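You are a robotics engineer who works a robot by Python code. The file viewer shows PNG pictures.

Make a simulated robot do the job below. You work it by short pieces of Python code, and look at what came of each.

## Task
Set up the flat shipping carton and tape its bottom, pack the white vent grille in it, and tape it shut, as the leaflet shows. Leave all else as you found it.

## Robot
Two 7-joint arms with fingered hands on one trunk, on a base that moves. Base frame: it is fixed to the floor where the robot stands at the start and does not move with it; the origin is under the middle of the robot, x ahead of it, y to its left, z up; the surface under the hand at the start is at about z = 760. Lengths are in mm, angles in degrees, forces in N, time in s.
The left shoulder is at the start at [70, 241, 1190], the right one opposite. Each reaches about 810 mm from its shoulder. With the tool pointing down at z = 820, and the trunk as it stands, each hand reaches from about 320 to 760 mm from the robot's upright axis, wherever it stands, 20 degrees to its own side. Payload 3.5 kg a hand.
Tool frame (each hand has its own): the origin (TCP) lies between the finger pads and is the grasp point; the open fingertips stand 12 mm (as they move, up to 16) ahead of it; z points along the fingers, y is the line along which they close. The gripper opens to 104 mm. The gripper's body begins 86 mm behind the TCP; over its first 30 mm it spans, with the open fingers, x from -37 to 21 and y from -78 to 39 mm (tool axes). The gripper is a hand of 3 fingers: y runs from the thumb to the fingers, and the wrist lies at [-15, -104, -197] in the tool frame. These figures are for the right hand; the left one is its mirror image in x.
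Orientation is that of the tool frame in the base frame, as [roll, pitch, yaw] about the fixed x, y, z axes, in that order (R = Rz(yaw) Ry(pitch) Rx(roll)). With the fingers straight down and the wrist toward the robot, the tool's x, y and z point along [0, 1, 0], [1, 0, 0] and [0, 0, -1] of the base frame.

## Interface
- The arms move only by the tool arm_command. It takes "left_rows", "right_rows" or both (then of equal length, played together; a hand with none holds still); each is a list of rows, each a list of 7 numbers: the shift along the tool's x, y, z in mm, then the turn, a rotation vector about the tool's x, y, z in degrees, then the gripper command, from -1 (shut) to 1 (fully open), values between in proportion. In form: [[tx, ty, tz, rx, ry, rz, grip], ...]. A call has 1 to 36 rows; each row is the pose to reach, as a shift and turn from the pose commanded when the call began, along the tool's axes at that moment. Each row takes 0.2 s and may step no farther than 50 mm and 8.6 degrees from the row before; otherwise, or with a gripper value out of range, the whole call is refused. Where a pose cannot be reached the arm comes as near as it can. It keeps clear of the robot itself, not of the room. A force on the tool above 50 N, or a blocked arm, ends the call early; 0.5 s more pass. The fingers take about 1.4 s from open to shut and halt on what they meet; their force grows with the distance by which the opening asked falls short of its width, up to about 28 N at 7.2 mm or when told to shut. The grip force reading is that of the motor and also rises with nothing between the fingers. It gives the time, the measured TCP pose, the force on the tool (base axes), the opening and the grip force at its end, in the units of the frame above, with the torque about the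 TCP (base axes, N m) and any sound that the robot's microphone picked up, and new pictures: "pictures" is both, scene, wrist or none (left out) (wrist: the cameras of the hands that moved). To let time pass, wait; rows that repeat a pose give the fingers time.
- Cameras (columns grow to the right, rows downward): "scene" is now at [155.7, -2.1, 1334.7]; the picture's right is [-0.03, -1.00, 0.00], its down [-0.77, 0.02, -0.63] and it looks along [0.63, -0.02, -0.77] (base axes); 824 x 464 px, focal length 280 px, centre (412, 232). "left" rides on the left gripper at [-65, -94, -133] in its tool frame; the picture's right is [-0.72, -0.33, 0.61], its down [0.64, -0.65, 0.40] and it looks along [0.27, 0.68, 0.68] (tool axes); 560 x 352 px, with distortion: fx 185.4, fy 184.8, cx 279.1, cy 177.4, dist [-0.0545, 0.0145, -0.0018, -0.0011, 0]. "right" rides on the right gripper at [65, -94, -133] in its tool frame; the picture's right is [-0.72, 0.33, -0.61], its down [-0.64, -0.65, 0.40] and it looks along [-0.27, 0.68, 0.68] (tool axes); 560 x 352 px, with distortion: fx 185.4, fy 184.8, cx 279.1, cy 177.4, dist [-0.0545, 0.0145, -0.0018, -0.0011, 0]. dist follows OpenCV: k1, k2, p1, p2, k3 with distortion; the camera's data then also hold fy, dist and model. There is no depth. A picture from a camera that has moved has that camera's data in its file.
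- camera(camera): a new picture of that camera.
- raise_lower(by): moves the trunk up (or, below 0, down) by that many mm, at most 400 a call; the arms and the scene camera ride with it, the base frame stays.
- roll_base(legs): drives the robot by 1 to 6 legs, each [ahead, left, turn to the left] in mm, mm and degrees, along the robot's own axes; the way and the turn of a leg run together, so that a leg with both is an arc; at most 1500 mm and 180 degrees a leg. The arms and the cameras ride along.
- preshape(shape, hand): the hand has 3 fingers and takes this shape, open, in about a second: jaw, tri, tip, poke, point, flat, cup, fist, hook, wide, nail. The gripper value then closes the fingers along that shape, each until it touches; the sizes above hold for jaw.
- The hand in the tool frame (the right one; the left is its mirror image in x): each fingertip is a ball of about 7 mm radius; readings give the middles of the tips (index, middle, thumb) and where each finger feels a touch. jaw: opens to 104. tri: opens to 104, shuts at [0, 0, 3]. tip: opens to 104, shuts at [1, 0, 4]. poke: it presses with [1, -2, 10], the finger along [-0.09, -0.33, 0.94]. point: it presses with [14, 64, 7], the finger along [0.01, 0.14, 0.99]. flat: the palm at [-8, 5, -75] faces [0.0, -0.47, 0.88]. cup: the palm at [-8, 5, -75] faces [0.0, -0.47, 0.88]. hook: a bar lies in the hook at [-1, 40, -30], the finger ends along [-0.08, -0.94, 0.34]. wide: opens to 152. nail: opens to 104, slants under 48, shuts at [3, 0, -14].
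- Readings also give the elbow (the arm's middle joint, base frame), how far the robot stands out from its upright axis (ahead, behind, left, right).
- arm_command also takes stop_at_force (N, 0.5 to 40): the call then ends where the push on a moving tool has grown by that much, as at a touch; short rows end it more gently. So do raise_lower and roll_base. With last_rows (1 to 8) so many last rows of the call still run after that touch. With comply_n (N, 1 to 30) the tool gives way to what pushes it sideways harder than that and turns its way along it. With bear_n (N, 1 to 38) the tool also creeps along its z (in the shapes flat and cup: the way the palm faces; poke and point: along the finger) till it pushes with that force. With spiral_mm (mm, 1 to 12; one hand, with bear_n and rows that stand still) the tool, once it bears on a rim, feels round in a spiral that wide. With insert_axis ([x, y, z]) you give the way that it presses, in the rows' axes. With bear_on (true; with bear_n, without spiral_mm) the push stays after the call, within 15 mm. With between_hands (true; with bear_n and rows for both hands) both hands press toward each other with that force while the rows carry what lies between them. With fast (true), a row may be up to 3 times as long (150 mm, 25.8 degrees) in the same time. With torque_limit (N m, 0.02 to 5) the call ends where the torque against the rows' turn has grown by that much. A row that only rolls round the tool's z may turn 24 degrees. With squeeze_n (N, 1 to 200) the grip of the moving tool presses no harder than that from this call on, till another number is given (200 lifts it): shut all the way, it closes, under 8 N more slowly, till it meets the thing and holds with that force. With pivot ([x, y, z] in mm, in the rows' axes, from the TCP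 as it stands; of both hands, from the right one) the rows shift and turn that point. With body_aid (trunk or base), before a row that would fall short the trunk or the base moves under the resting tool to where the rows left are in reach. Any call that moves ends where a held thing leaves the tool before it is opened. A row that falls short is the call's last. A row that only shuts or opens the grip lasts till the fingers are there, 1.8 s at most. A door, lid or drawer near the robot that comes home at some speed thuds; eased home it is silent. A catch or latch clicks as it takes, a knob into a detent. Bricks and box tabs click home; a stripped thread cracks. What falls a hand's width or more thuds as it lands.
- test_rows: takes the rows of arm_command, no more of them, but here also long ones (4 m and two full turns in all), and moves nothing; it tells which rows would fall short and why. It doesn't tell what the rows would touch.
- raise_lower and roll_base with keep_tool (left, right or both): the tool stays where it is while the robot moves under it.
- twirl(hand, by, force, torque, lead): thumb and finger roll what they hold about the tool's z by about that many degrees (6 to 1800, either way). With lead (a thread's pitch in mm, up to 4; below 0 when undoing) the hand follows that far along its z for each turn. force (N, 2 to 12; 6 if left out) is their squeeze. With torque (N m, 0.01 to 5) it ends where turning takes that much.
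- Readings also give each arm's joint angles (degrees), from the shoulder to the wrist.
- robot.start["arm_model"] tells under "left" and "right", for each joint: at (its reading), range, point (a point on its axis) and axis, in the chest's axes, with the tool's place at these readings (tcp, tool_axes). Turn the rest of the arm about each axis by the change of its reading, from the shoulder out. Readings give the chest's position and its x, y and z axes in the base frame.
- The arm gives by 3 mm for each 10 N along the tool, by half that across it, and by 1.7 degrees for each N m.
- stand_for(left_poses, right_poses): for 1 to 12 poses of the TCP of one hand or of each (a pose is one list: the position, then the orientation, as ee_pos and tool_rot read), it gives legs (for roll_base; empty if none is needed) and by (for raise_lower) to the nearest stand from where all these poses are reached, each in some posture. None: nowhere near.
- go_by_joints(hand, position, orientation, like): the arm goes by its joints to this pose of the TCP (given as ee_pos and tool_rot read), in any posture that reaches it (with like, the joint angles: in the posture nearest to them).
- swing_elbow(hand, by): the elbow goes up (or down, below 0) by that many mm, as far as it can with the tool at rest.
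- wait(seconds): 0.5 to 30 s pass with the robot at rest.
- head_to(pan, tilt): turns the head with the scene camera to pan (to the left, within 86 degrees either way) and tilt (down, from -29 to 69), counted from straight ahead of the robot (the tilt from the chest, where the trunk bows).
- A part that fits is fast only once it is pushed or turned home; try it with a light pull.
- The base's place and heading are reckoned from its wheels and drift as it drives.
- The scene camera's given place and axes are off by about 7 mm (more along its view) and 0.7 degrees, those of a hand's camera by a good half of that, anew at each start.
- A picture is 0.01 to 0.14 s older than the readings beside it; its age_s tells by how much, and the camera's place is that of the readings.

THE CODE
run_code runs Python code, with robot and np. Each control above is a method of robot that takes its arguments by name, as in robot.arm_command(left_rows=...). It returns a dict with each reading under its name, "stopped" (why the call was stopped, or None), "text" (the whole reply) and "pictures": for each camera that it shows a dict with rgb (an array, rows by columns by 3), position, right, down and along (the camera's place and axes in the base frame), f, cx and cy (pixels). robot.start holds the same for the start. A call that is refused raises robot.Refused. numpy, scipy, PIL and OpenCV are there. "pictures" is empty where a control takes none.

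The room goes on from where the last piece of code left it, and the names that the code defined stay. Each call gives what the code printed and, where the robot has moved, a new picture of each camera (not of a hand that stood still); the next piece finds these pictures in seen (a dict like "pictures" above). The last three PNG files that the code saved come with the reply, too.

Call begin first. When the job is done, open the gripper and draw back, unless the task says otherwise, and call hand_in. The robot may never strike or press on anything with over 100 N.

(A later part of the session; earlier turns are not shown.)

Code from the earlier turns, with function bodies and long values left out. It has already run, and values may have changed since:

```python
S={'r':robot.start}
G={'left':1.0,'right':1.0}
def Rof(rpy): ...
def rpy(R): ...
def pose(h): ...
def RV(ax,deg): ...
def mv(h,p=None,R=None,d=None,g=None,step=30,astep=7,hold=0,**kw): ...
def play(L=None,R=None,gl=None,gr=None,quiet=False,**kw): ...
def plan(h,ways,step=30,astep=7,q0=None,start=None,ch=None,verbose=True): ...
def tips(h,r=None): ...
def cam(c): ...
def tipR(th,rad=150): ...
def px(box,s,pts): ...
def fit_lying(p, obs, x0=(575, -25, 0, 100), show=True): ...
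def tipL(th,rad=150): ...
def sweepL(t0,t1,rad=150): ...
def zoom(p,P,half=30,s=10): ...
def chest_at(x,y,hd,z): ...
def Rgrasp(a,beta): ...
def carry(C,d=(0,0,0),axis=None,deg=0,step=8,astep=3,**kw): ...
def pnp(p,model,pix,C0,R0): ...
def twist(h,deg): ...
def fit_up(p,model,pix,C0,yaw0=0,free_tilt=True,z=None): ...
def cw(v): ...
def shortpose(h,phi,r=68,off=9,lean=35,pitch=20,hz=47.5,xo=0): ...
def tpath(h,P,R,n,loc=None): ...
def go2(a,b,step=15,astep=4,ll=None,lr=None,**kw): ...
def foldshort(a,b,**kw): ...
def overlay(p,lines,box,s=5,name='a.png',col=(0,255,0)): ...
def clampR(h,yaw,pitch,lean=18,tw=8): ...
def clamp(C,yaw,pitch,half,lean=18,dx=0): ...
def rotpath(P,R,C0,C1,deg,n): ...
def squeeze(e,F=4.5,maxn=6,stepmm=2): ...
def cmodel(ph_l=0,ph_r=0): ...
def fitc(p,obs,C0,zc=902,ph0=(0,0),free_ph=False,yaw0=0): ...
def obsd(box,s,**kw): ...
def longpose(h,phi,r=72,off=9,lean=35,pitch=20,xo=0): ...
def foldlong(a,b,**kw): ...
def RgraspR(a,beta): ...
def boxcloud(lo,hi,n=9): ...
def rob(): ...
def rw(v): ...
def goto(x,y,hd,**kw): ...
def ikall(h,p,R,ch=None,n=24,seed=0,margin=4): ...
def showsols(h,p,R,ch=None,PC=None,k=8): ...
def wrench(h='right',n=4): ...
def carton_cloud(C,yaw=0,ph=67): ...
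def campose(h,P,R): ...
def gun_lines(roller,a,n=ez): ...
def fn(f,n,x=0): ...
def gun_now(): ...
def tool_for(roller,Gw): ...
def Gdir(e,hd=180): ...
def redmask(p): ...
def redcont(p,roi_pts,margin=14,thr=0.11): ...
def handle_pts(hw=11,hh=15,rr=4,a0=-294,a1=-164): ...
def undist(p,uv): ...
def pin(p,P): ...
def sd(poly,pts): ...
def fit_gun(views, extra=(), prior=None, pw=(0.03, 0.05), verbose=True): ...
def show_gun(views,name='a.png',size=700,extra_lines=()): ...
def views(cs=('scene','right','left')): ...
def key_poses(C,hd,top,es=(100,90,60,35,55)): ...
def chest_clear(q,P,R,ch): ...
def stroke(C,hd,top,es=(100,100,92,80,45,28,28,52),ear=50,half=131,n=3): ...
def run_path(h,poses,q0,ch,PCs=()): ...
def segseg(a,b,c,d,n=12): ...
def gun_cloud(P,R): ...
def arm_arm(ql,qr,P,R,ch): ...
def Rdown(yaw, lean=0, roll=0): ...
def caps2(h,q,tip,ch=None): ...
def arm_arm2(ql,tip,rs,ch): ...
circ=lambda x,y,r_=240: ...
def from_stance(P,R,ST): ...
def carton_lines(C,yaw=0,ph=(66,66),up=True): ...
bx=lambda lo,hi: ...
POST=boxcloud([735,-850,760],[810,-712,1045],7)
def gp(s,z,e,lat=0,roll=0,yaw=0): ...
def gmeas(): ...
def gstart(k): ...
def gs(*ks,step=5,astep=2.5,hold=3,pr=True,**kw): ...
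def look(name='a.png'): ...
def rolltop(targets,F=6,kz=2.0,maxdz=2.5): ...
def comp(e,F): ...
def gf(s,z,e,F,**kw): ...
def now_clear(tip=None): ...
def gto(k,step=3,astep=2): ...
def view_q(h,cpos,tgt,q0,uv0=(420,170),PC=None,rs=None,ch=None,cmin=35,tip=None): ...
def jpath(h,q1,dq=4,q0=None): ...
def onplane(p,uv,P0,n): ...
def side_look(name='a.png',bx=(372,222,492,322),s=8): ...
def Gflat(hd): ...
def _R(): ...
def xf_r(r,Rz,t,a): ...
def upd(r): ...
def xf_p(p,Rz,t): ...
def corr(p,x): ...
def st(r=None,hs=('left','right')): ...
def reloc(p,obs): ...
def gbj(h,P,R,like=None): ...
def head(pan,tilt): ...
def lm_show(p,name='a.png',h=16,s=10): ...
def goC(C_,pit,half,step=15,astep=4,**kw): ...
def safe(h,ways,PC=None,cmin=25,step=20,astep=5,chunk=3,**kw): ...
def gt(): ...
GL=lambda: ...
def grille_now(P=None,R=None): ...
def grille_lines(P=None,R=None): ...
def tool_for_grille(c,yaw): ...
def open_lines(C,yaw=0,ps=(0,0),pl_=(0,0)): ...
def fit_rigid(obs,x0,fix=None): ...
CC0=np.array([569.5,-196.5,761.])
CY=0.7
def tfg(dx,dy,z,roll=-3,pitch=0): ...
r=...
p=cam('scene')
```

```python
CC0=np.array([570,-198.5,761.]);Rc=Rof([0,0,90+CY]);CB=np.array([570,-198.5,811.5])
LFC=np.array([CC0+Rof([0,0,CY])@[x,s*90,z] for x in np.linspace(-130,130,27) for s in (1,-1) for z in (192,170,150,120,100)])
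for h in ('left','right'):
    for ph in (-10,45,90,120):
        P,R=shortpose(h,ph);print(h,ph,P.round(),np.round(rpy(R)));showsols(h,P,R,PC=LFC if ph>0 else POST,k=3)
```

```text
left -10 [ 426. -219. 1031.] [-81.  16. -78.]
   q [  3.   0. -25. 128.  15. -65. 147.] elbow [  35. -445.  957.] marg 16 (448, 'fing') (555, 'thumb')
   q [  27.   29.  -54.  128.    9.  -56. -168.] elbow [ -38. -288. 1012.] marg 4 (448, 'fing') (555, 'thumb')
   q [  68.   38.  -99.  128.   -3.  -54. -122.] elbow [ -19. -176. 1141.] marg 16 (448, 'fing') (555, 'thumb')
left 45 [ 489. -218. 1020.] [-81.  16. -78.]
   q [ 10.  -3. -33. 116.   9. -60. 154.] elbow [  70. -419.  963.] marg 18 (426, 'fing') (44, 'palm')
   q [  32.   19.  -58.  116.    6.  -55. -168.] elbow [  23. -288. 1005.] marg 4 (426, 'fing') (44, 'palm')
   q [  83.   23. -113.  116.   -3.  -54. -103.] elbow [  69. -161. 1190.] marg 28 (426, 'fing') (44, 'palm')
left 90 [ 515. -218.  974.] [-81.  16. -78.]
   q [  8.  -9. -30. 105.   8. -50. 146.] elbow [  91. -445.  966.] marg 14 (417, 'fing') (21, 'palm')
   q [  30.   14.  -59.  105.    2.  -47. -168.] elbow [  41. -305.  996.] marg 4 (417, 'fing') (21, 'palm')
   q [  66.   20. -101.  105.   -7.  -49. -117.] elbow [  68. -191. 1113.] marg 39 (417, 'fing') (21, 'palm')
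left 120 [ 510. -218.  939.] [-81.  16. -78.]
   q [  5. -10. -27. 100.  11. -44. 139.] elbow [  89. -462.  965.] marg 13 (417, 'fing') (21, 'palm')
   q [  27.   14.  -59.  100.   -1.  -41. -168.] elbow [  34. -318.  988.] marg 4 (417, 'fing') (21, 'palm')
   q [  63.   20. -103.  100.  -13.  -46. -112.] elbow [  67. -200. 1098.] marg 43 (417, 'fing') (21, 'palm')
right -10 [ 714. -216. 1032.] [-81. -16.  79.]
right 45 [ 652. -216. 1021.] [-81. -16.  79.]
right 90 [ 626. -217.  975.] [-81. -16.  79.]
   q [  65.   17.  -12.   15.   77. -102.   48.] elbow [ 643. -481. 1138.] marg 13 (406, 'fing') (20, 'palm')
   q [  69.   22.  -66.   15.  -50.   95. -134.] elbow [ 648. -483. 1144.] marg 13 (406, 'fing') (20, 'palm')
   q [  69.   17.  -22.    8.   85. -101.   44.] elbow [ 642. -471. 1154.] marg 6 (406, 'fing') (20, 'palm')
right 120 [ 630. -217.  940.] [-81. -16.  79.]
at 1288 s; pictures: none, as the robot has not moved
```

```python
r=upd(robot.preshape(shape='jaw',hand='left'));G['left']=1
r=play(L=[pose('left')]*3,R=[pose('right')]*3,gl=-0.8,gr=-0.8)
TL={}
for h in ('left','right'):
    P,R=pose(h);TL[h]=((tips(h)-P)@R);print(h,TL[h].round(1).tolist())
def spose(h,phi,r=70,off=9,yo=8,roll=20,lean=-5,dyaw=0):
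    s=1 if h=='right' else -1;t=np.radians(phi)
    R=Rdown(90+CY+s*dyaw,lean,0);R=RV([0,1,0],s*roll)@R
    P=CC0+Rof([0,0,CY])@[s*(129-r*np.sin(t)+off*np.cos(t)),yo,98+r*np.cos(t)+off*np.sin(t)]
    return P-R@TL[h][0],R
for h in ('left','right'):
    for ph in (-10,45,90,120):
        P,R=spose(h,ph);print(h,ph,P.round(),np.round(rpy(R)),'wrist',(P+R@[-15*(1 if h=='right' else -1),-104,-197]).round());showsols(h,P,R,PC=LFC,k=3)
```

```text
L [166.8, -128.6, 1063.5] [167.4, 40.0, 150.66] F [-0.09, -0.02, -0.04] T [0.0, -0.02, -0.02] w 11.1 gf 0.2 q [-13, 52, 20, 137, 65, -54, 45] touch None
R [570.5, -184.4, 1002.9] [-173.0, -6.2, 179.56] F [0.08, -0.08, 0.04] T [-0.02, 0.01, 0.01] w 10.3 gf 0.0 q [74, 35, -70, 92, 66, -68, 27] touch None
left [[-5.6, 12.8, 4.1], [10.6, 11.8, 4.2], [0.2, -12.9, 3.3]]
right [[6.2, 12.2, 4.1], [-11.4, 12.5, 3.6], [0.5, -13.5, 2.7]]
left -10 [ 413. -205.  929.] [-175.   20. -179.] wrist [ 330. -291. 1118.]
   q [  18.   -9.  -34.  111.  160.   94. -118.] elbow [ 115. -403.  976.] marg 4 (397, 'fing') (23, 'thumb')
   q [ 28.   4. -46. 111.  -7. -98.  79.] elbow [  83. -329.  990.] marg 17 (397, 'fing') (23, 'thumb')
   q [  86.   18. -109.  111.   36.  -81.  140.] elbow [  96. -164. 1204.] marg 32 (397, 'fing') (23, 'thumb')
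left 45 [ 477. -204.  918.] [-175.   20. -179.] wrist [ 394. -291. 1106.]
   q [  25.  -14.  -37.   95.  158.   89. -112.] elbow [ 156. -390.  996.] marg 6 (373, 'fing') (11, 'thumb')
   q [ 33.  -5. -48.  95. -10. -93.  81.] elbow [ 136. -335. 1006.] marg 18 (373, 'fing') (11, 'thumb')
   q [  87.    6. -111.   95.   41.  -75.  139.] elbow [ 156. -186. 1209.] marg 29 (373, 'fing') (11, 'thumb')
left 90 [ 504. -204.  871.] [-175.   20. -179.] wrist [ 421. -290. 1059.]
   q [  25.  -16.  -37.   82.  157.   79. -107.] elbow [ 166. -393. 1001.] marg 7 (364, 'fing') (10, 'thumb')
   q [ 29. -12. -43.  82. -18. -81.  79.] elbow [ 158. -369. 1003.] marg 11 (364, 'fing') (10, 'thumb')
   q [  78.    1. -108.   82.   35.  -72.  134.] elbow [ 173. -209. 1162.] marg 24 (364, 'fing') (10, 'thumb')
left 120 [ 499. -204.  835.] [-175.   20. -179.] wrist [ 416. -290. 1023.]
   q [  24.  -15.  -38.   78.  157.   73. -104.] elbow [ 157. -393.  996.] marg 7 (364, 'fing') (-7, 'wr')
   q [ 21. -19. -32.  78. -28. -71.  71.] elbow [ 166. -415.  997.] marg 4 (364, 'fing') (-7, 'wr')
   q [  73.    0. -109.   78.   31.  -69.  134.] elbow [ 171. -219. 1138.] marg 23 (364, 'fing') (-7, 'wr')
right -10 [ 728. -200.  929.] [-175.  -20. -179.] wrist [ 813. -287. 1116.]
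   q [ 56.  18.  -3.  48.  48. -84. -32.] elbow [ 637. -505. 1100.] marg 31 (357, 'fing') (23, 'thumb')
   q [ 68.  35. -60.  48.  96. -62. -24.] elbow [ 693. -537. 1154.] marg 46 (357, 'fing') (23, 'thumb')
   q [  98.   31. -141.   48.   -5.   43.  131.] elbow [ 694. -502. 1250.] marg 6 (357, 'fing') (23, 'thumb')
right 45 [ 663. -201.  918.] [-175.  -20. -179.] wrist [ 749. -287. 1105.]
   q [ 45.  12.  -1.  67.  43. -87. -23.] elbow [ 600. -519. 1052.] marg 28 (351, 'fing') (12, 'thumb')
   q [ 57.  36. -50.  67.  82. -62.  -9.] elbow [ 686. -560. 1117.] marg 53 (351, 'fing') (12, 'thumb')
   q [ 100.   34. -136.   67.  160.  -29.  -36.] elbow [ 702. -515. 1262.] marg 4 (351, 'fing') (12, 'thumb')
right 90 [ 637. -201.  871.] [-175.  -20. -179.] wrist [ 722. -288. 1058.]
   q [ 40.   9.  -1.  66.  40. -82. -25.] elbow [ 577. -526. 1032.] marg 32 (355, 'fing') (11, 'thumb')
   q [ 52.  33. -50.  66.  78. -57.  -9.] elbow [ 670. -561. 1092.] marg 56 (355, 'fing') (11, 'thumb')
   q [  94.   32. -134.   66.  160.  -23.  -37.] elbow [ 694. -505. 1233.] marg 4 (355, 'fing') (11, 'thumb')
right 120 [ 641. -201.  834.] [-175.  -20. -179.] wrist [ 727. -288. 1022.]
   q [ 40.   9.  -1.  58.  41. -76. -30.] elbow [ 576. -524. 1033.] marg 32 (360, 'fing') (-8, 'wr')
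   q [ 51.  30. -50.  58.  79. -54. -16.] elbow [ 658. -553. 1082.] marg 53 (360, 'fing') (-8, 'wr')
   q [  90.   26. -142.   58.    3.   24.  124.] elbow [ 677. -486. 1214.] marg 5 (360, 'fing') (-8, 'wr')
at 1291 s; pictures: scene, right, left
```

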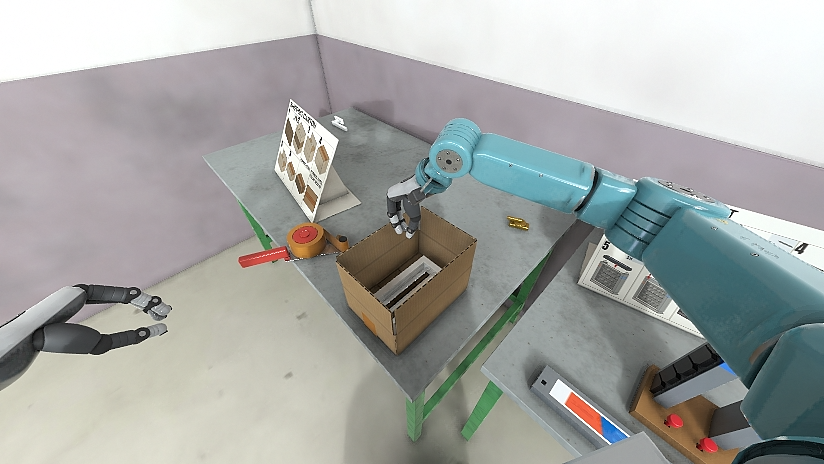

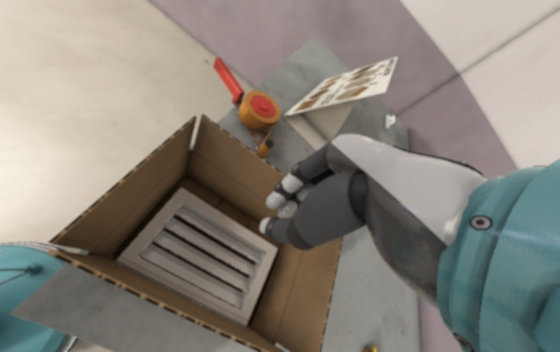

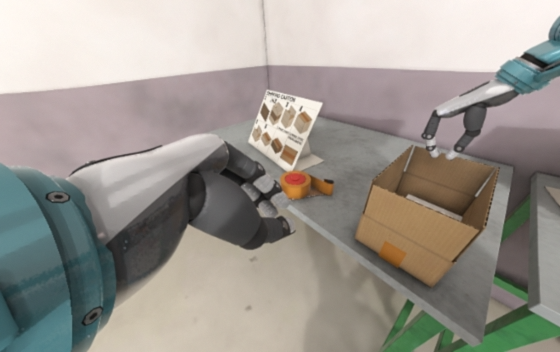

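```python
def spose(h,phi,r=68,off=9,yo=8,roll=17,lean=-15):
    s=1 if h=='right' else -1;t=np.radians(phi);Rz=Rof([0,0,CY])
    R=Rz@RV([0,1,0],s*roll)@Rdown(90,lean,0)
    f=Rz@np.array([-s*np.sin(t),0,np.cos(t)]);n=Rz@np.array([s*np.cos(t),0,np.sin(t)])
    T=TL[h]@R.T;i=np.argmin(T@n);m=T[:2].mean(0)
    H=CC0+Rz@[s*129,yo,98]
    P=H+f*(r-m@f)+n*(off-T[i]@n)-Rz[:,1]*(m@Rz[:,1])
    return P,R
for h in ('left','right'):
    for ph in (-10,90,120):
        P,R=spose(h,ph);print(h,ph,P.round(),'wrist',(P+R@[-15*(1 if h=='right' else -1),-104,-197]).round(),'cam',(P+R@[65*(1 if h=='right' else -1),-94,-133]).round());showsols(h,P,R,PC=LFC,k=3)
Pl,Rl=spose('left',-15);Pr,Rr=spose('right',-15)
plR=plan('right',[(Pr+[0,0,75],Rr),(Pr,Rr)]);plL=plan('left',[(Pl+[-40,0,90],Rl),(Pl,Rl)])
```

```text
left -10 [ 413. -203.  931.] wrist [ 335. -254. 1134.] cam [ 431. -259. 1096.]
   q [  20.  -16.  -24.  107.  -17. -100.   50.] elbow [ 151. -408.  990.] marg 7 (395, 'fing') (24, 'fing')
   q [  41.   11.  -52.  107.   16. -100.   88.] elbow [  77. -265. 1028.] marg 15 (395, 'fing') (24, 'fing')
   q [  96.   17. -115.  107.   53.  -65.  135.] elbow [ 100. -160. 1252.] marg 32 (395, 'fing') (24, 'fing')
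left 90 [ 509. -202.  878.] wrist [ 432. -252. 1081.] cam [ 528. -258. 1043.]
   q [ 31. -19. -31.  77. -14. -84.  66.] elbow [ 187. -375. 1020.] marg 4 (363, 'fing') (16, 'thumb')
   q [ 45.  -4. -56.  77.  10. -85.  87.] elbow [ 158. -292. 1042.] marg 19 (363, 'fing') (16, 'thumb')
   q [  89.   -2. -118.   77.   58.  -57.  128.] elbow [ 190. -205. 1213.] marg 21 (363, 'fing') (16, 'thumb')
left 120 [ 508. -202.  845.] wrist [ 430. -252. 1049.] cam [ 526. -258. 1011.]
   q [ 30. -19. -30.  72. -15. -78.  66.] elbow [ 184. -381. 1015.] marg 4 (363, 'fing') (13, 'thumb')
   q [ 42.  -5. -55.  72.   7. -80.  86.] elbow [ 156. -304. 1033.] marg 18 (363, 'fing') (13, 'thumb')
   q [  81.   -1. -115.   72.   52.  -58.  126.] elbow [ 185. -211. 1178.] marg 22 (363, 'fing') (13, 'thumb')
right -10 [ 728. -200.  930.] wrist [ 806. -248. 1134.] cam [ 711. -256. 1095.]
   q [ 67.  15.  -8.  32.  40. -85. -34.] elbow [ 636. -470. 1145.] marg 30 (358, 'fing') (24, 'fing')
   q [ 75.  26. -61.  32.  89. -72. -28.] elbow [ 667. -488. 1174.] marg 30 (358, 'fing') (24, 'fing')
   q [  93.   23. -135.   32.  160.  -57.  -39.] elbow [ 667. -472. 1230.] marg 4 (358, 'fing') (24, 'fing')
right 90 [ 631. -201.  878.] wrist [ 709. -249. 1081.] cam [ 614. -257. 1043.]
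   q [ 47.   7.  -4.  60.  33. -88. -23.] elbow [ 577. -495. 1056.] marg 27 (356, 'fing') (16, 'thumb')
   q [ 58.  27. -51.  60.  72. -69.  -7.] elbow [ 657. -524. 1106.] marg 46 (356, 'fing') (16, 'thumb')
   q [  98.   22. -143.   60.  160.  -33.  -29.] elbow [ 666. -468. 1251.] marg 4 (355, 'fing') (16, 'thumb')
right 120 [ 632. -201.  846.] wrist [ 710. -249. 1049.] cam [ 615. -257. 1011.]
   q [ 47.   6.  -4.  53.  32. -83. -26.] elbow [ 575. -494. 1055.] marg 29 (360, 'fing') (13, 'thumb')
   q [ 56.  24. -51.  53.  72. -65. -12.] elbow [ 646. -518. 1097.] marg 47 (360, 'fing') (13, 'thumb')
   q [  92.   21. -140.   53.  160.  -33.  -32.] elbow [ 659. -465. 1221.] marg 4 (360, 'fing') (13, 'thumb')
  [ 733. -199. 1002.] q [ 81.  30. -63.  39.  91. -78. -21.] err 0.1 leaflet (334, 'fing')
  [ 733. -199.  927.] q [ 76.  24. -63.  27.  91. -72. -31.] err 0.2 leaflet (334, 'fing')
  [ 367. -203. 1018.] q [  51.   19.  -50.  121.   31. -113.   95.] err 0.2 leaflet (431, 'fing')
  [ 407. -203.  928.] q [ 45.  16. -58. 108.  21. -98.  94.] err 0.2 leaflet (396, 'fing')
at 1291 s; pictures: none, as the robot has not moved
```

```python
r=mv('right',Pr+[0,0,78],Rr,step=20,astep=4)
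r=mv('left',Pl+[-40,0,70],Rl,step=25,astep=5)
r=go2((Pl,Rl),(Pr,Rr),step=12,quiet=False);print(r['left_elbow'],r['right_elbow'],r['chest position'])
p=cam('scene');overlay(p,open_lines(CC0,CY),(300,130,540,380),4,'a.png');
```

```text
R [734.6, -199.5, 1006.4] [-165.0, -17.0, -179.34] F [0.71, -0.14, -0.3] T [-0.02, 0.01, 0.01] w 10.3 gf 0.1 q [81, 29, -61, 37, 89, -80, -22] touch None
L [370.6, -202.6, 998.7] [-164.9, 16.8, -179.24] F [0.11, -0.09, 0.3] T [0.01, 0.03, 0.0] w 11.1 gf 0.0 q [43, 14, -45, 120, 22, -114, 86] touch None
L [406.0, -205.7, 929.8] [-165.3, 17.2, -179.24] F [0.94, -0.43, -0.8] T [0.02, -0.01, -0.03] w 11.1 gf 0.1 q [40, 12, -52, 109, 15, -101, 88] touch None
R [732.7, -200.3, 925.0] [-165.3, -17.2, -179.34] F [0.22, -1.49, -0.2] T [0.0, 0.0, 0.0] w 10.3 gf 0.1 q [75, 24, -59, 28, 88, -72, -30] touch None
[67.8, -271.2, 1021.6] [660.1, -481.3, 1174.5] [223.4, -581.4, 1261.3]
at 1298 s; pictures: scene, right, left, a.png
```

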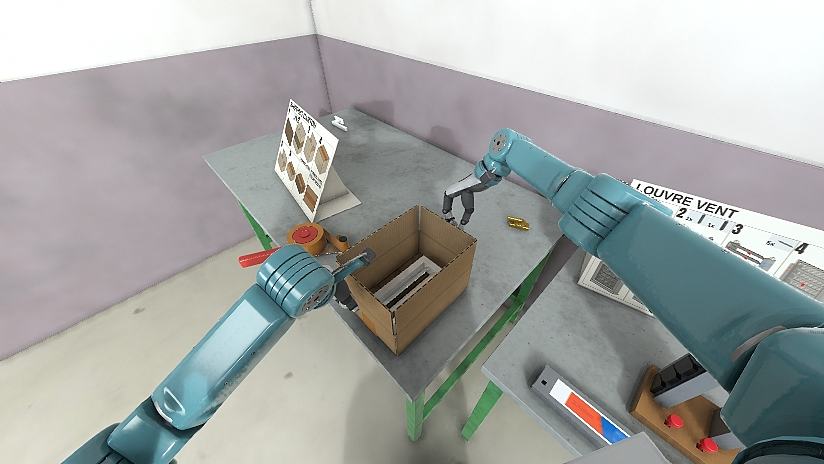

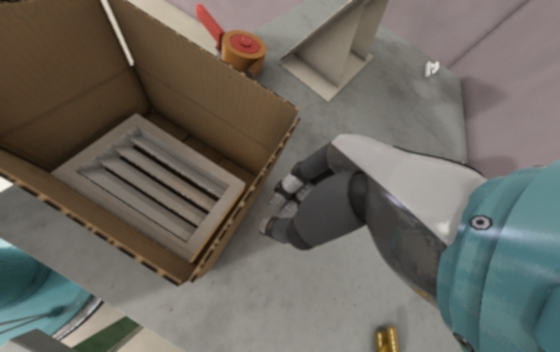

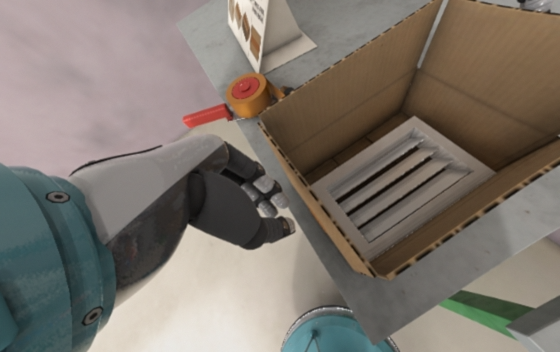

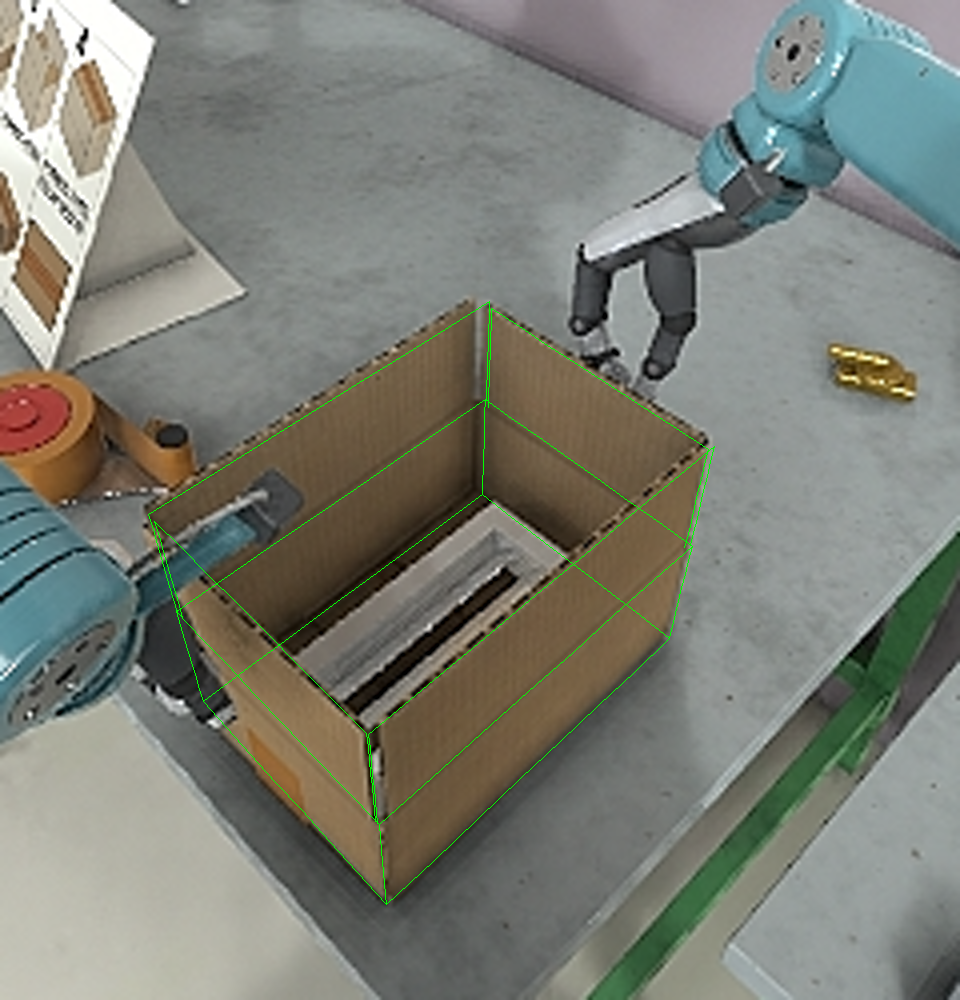

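```python
def sfold(a,b,**kw):
    ph=np.linspace(a,b,int(abs(b-a)/3.5)+2)[1:]
    r=play(L=[spose('left',t,**kw) for t in ph],R=[spose('right',t,**kw) for t in ph],quiet=True);print(b,r['left_force'],r['right_force'],r.get('sound'));return r
for a,b in ((-15,0),(0,10),(10,25),(25,45)):
    r=sfold(a,b)
    if r['stopped'] or r['off']: break
p=cam('scene');overlay(p,open_lines(CC0,CY,(45,45)),(300,130,540,380),4,'a.png');
```

```text
0 [-1.35, -0.71, -0.3] [1.08, -1.02, 0.7] None
10 [-3.09, -0.25, -0.7] [2.83, -0.28, 1.9] None
25 [-4.61, 1.14, 0.3] [4.82, -0.02, 0.1] None
45 [-3.48, -0.38, 2.0] [3.38, 0.37, 1.2] None
at 1304 s; pictures: scene, right, left, a.png
```

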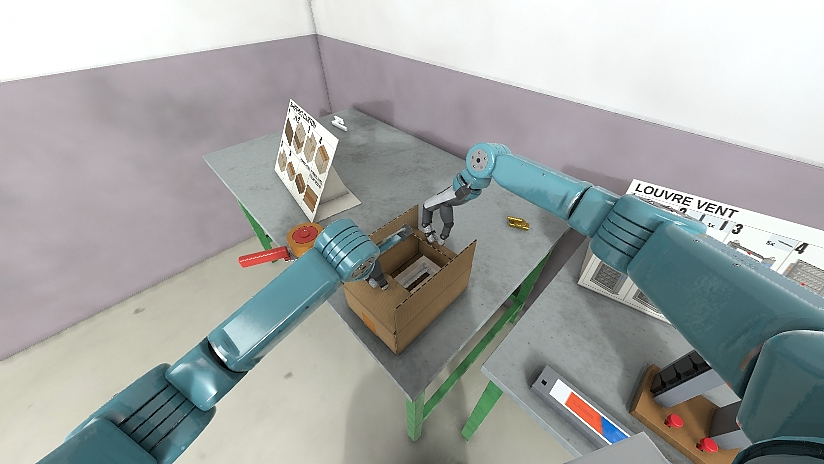

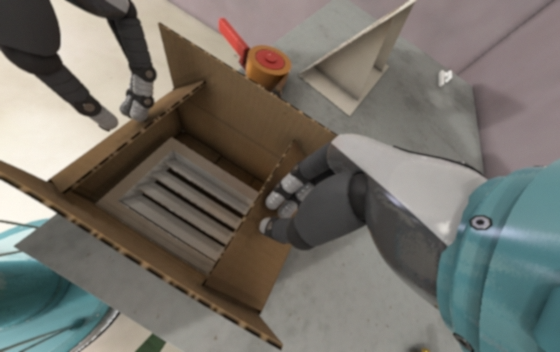

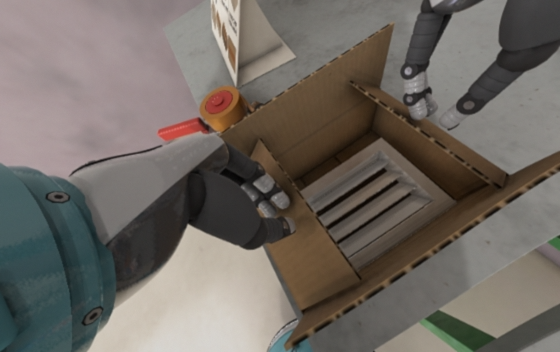

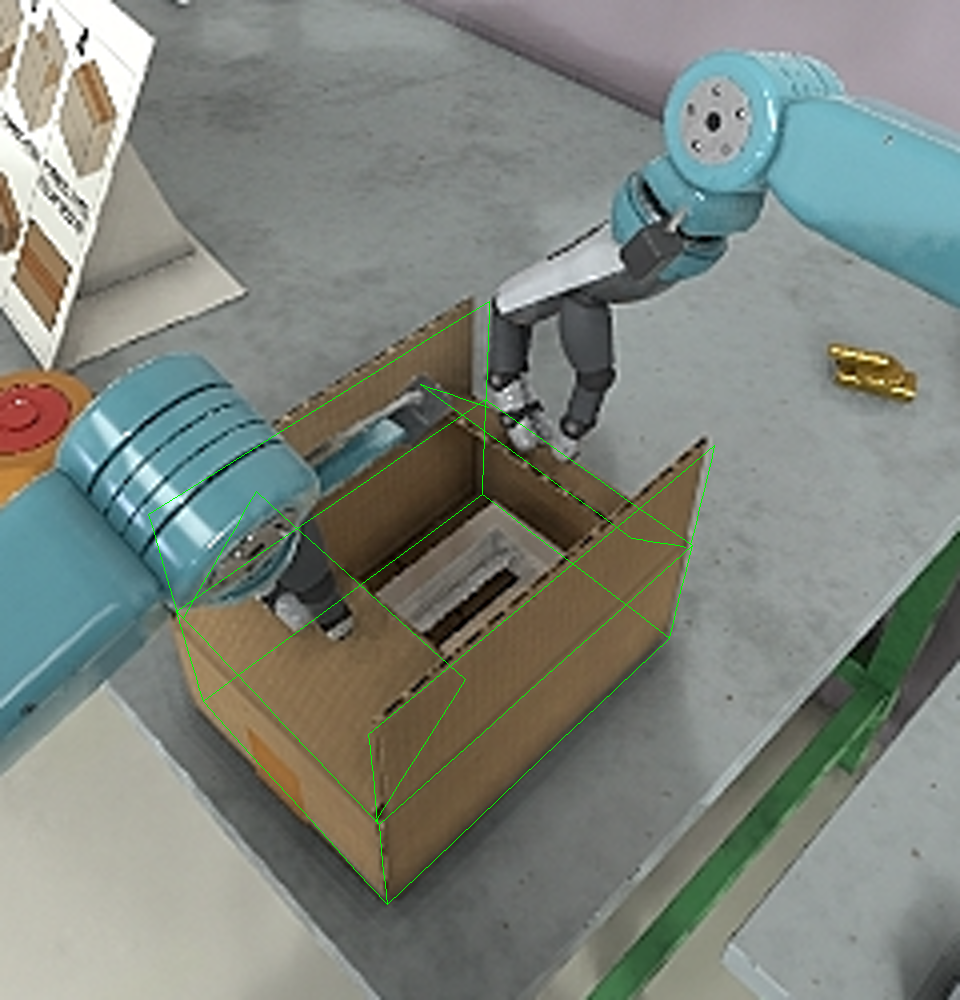

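```python
for a,b in ((45,70),(70,90),(90,105),(105,113),(113,119)):
    r=sfold(a,b)
    if r['stopped'] or r['off'] or max(r['left_force'][2],r['right_force'][2])>8: break
p=cam('scene');overlay(p,open_lines(CC0,CY,(b,b)),(300,130,540,380),4,'a.png');print(r['left_elbow'],r['right_elbow'])
```

```text
70 [-1.12, 1.52, 1.5] [0.81, -0.14, 2.0] None
90 [0.16, 0.51, 3.2] [1.36, 0.61, 2.8] None
105 [0.04, -0.5, 3.0] [-1.13, -0.89, 3.7] None
113 [0.1, 0.01, 3.6] [-0.61, 0.05, 3.0] None
119 [0.96, 1.78, 3.2] [-1.17, -0.39, 3.9] None
[151.4, -271.9, 1054.1] [660.1, -518.7, 1116.0]
at 1311 s; pictures: scene, right, left, a.png
```

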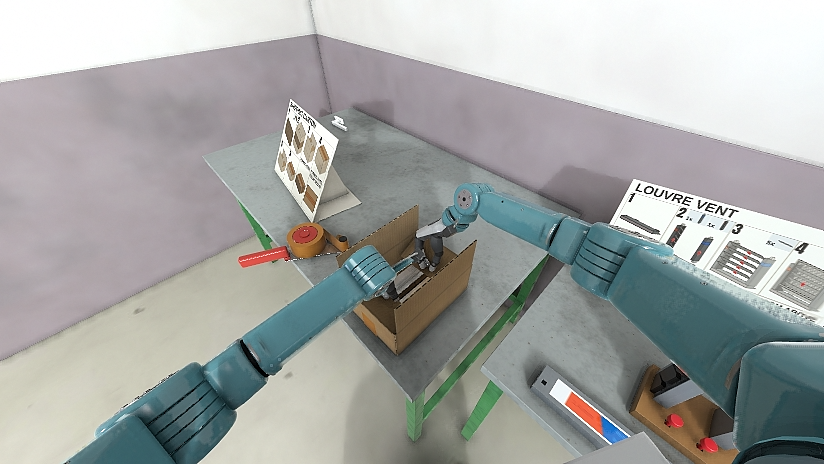

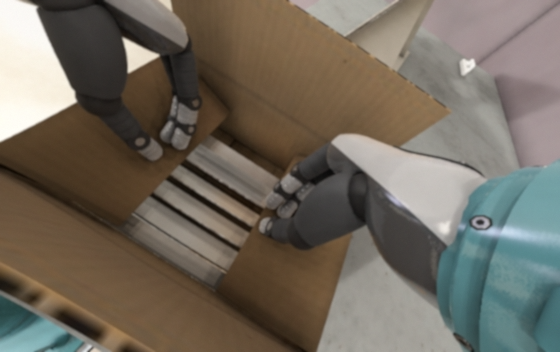

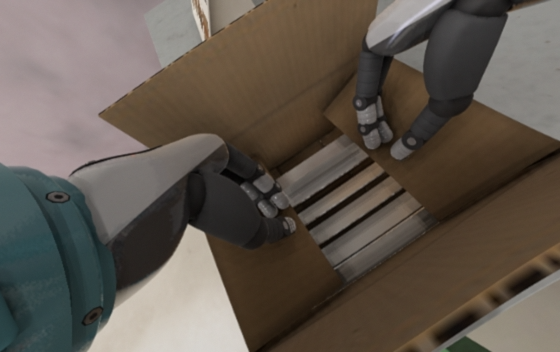

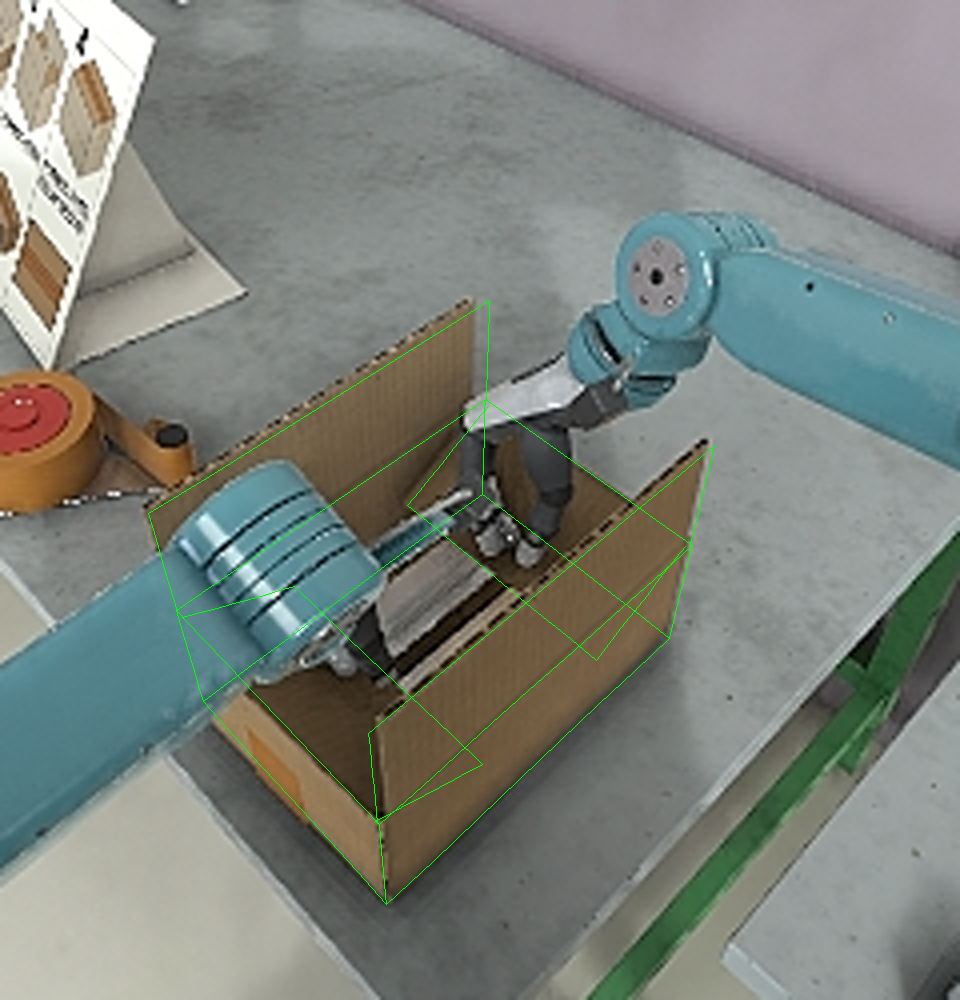

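```python
r=upd(robot.wait(seconds=2))
r=sfold(119,70)
p=cam('scene');pr=cam('right');pL=cam('left')
overlay(pr,open_lines(CC0,CY,(90,90)),(0,20,400,352),3,'a.png');overlay(pL,open_lines(CC0,CY,(90,90)),(140,20,560,352),3,'b.png');
```

```text
70 [0.08, 0.31, -0.3] [0.32, -0.28, -0.5] None
at 1317 s; pictures: scene, right, left, a.png, b.png
```

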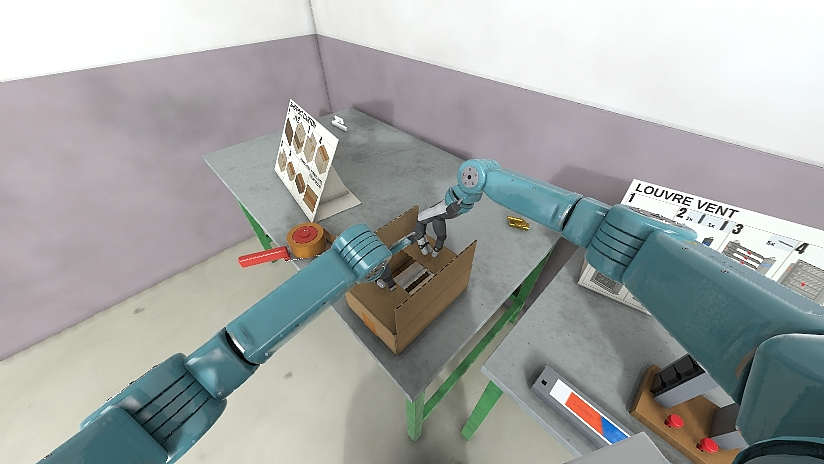

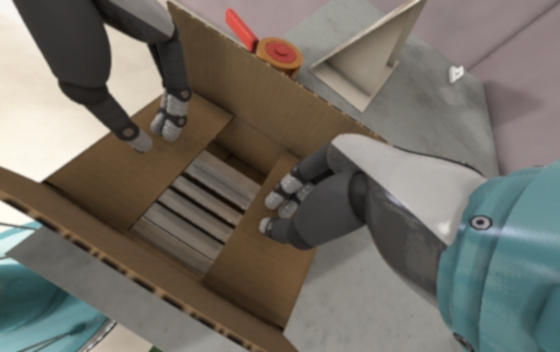

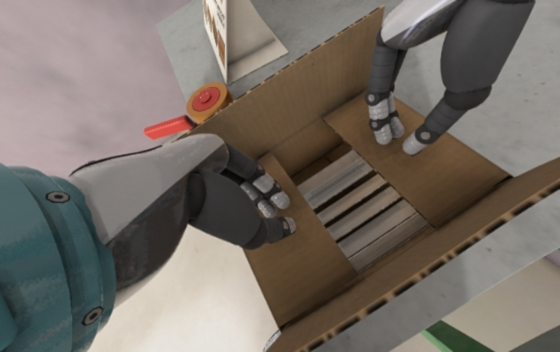

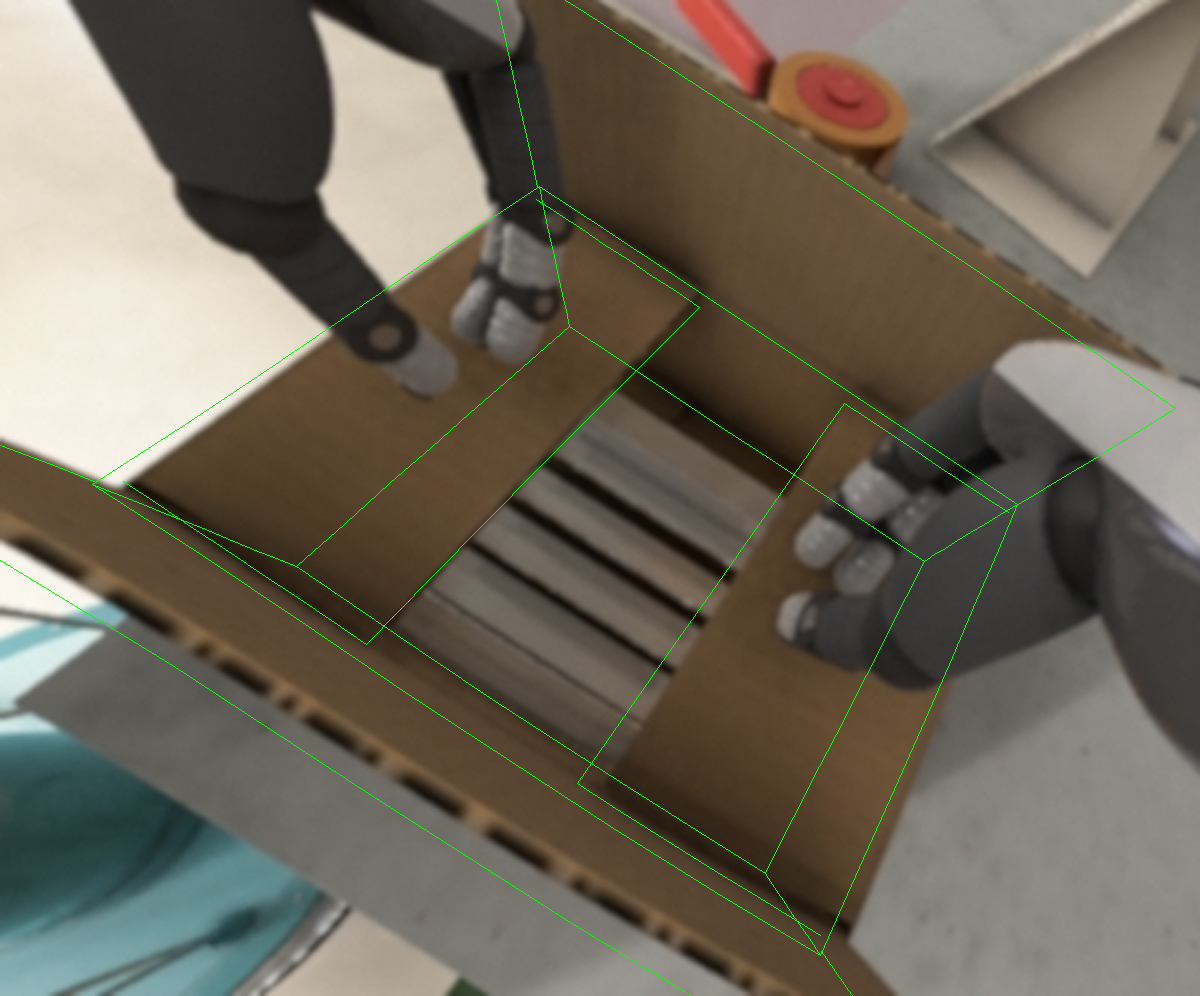

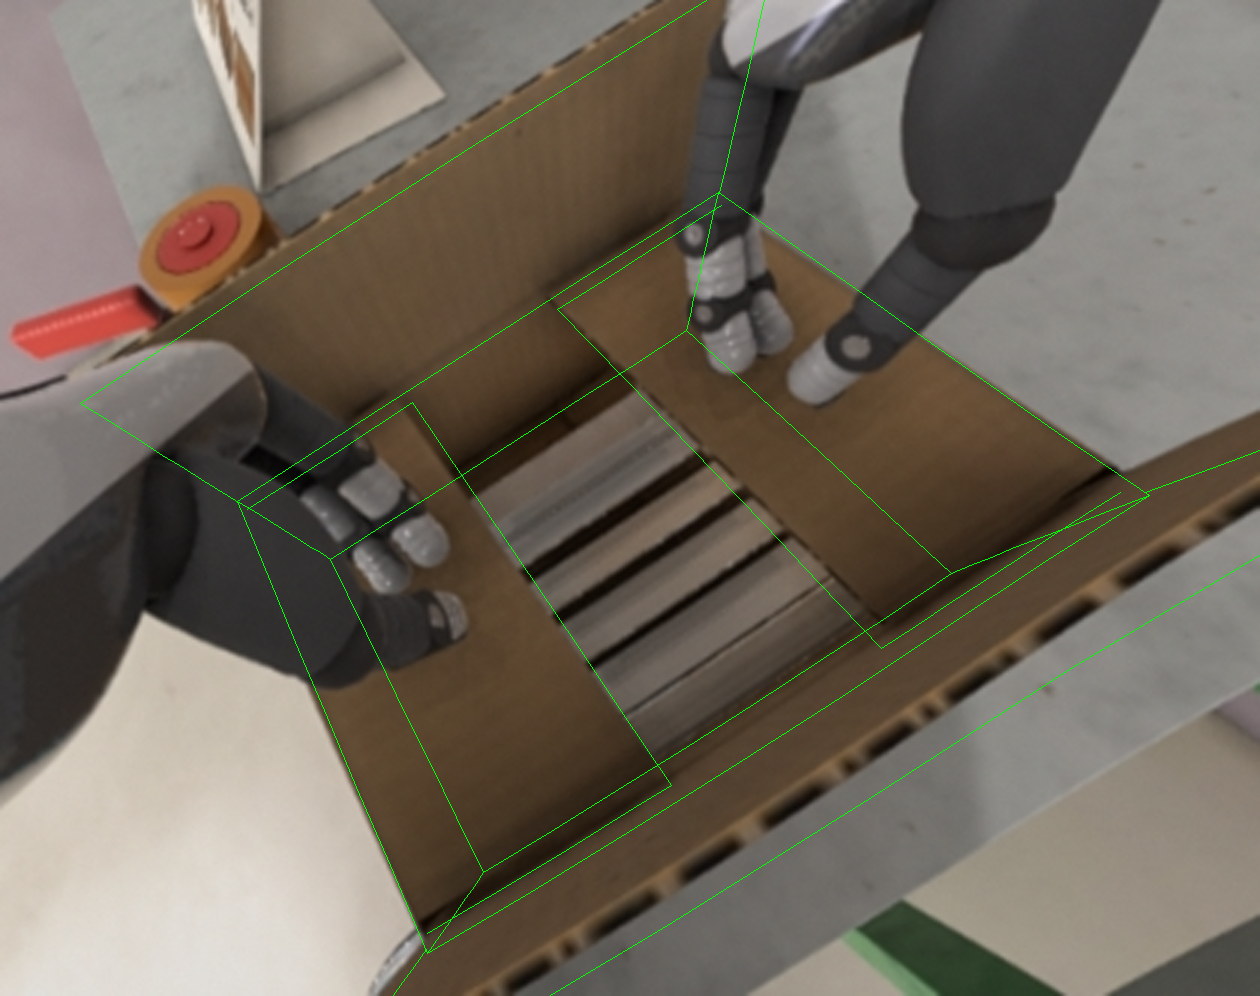

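```python
a=pose('left');b=pose('right')
r=go2((a[0]+[-20,0,130],a[1]),(b[0]+[10,0,130],b[1]),step=20)
o,Rb=rob();hd=S['r']['robot x, y, heading'][2]
r=go2((o+Rb@[500,170,1060],Rdown(hd-10,10)),(o+Rb@[500,-170,1060],Rdown(hd+10,10)),step=25,astep=5,quiet=False)
r=goto(20,-330,hd);r=goto(*rob()[0][:2],0);r=goto(20,-198,0)
p=head(0,42);cv_=lm_show(p)
```

```text
L [293.1, -86.1, 1062.8] [170.0, -0.1, 141.96] F [0.49, -1.06, 0.2] T [-0.04, -0.02, 0.01] w 12.1 gf 0.1 q [72, 50, -67, 125, 40, -78, 60] touch None
R [593.9, -243.8, 1060.3] [169.8, 0.2, 162.26] F [1.13, -0.31, 0.2] T [0.03, 0.0, 0.02] w 10.0 gf 0.0 q [73, 51, -69, 125, 40, -77, 61] touch None
base [30.0, -341.8, 62.26] None chest [46.7, -311.7, 1261.6]
base [31.5, -342.3, -1.94] None chest [65.0, -341.5, 1259.9]
base [19.7, -197.6, -0.04] None chest [50.8, -199.4, 1260.4]
at 1330 s; pictures: scene, right, left, a.png
```

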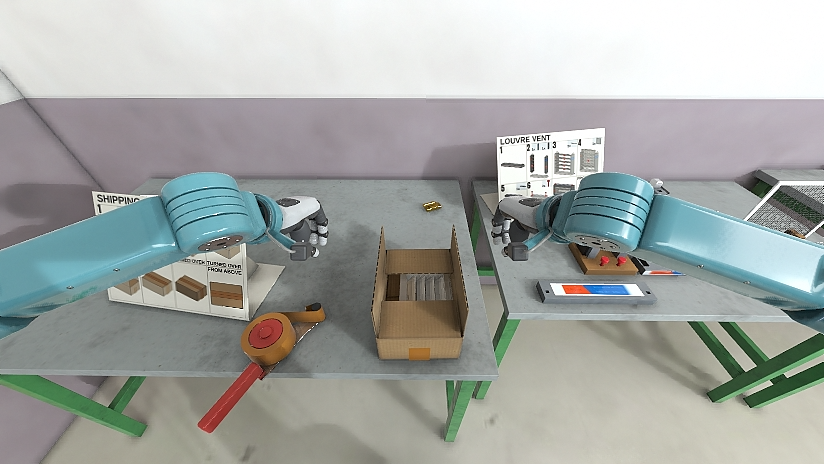

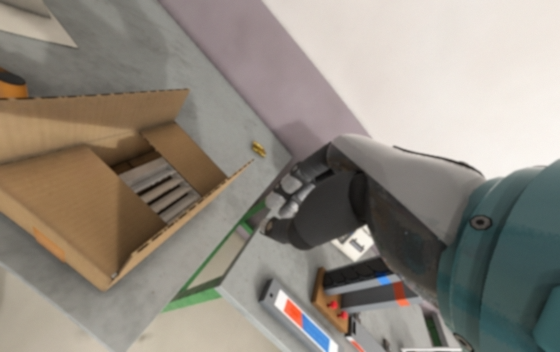

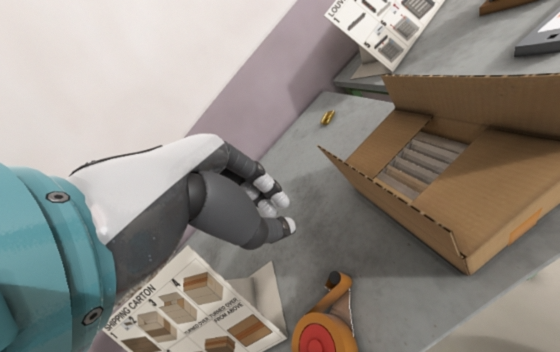

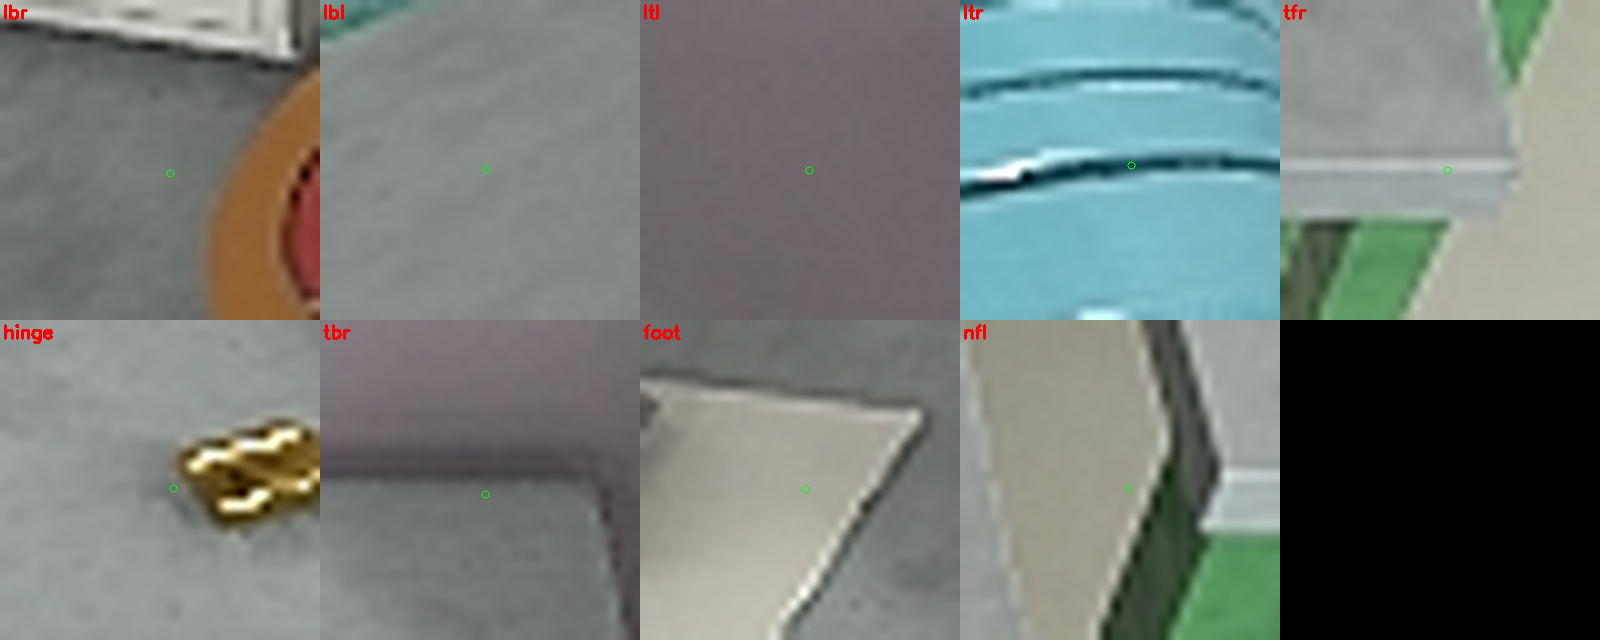

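```python
p=reloc(p,cv_(lbr=(298,62),tfr=(1520,162),hinge=(268,472),tbr=(590,475),foot=(922,412),nfl=(1223,472)))
overlay(p,open_lines(CC0,CY,(90,90)),(360,215,480,370),7,'a.png');
```

```text
drift [-19.64  -0.06   2.22] res [ 0.4  0.9 -0.4 -1.4  0.8  0.1  0.3  1.3  0.8  0.8 -1.3  0.8]
base now [7.7, -196.5, 2.18]
at 1330 s; pictures: a.png
```

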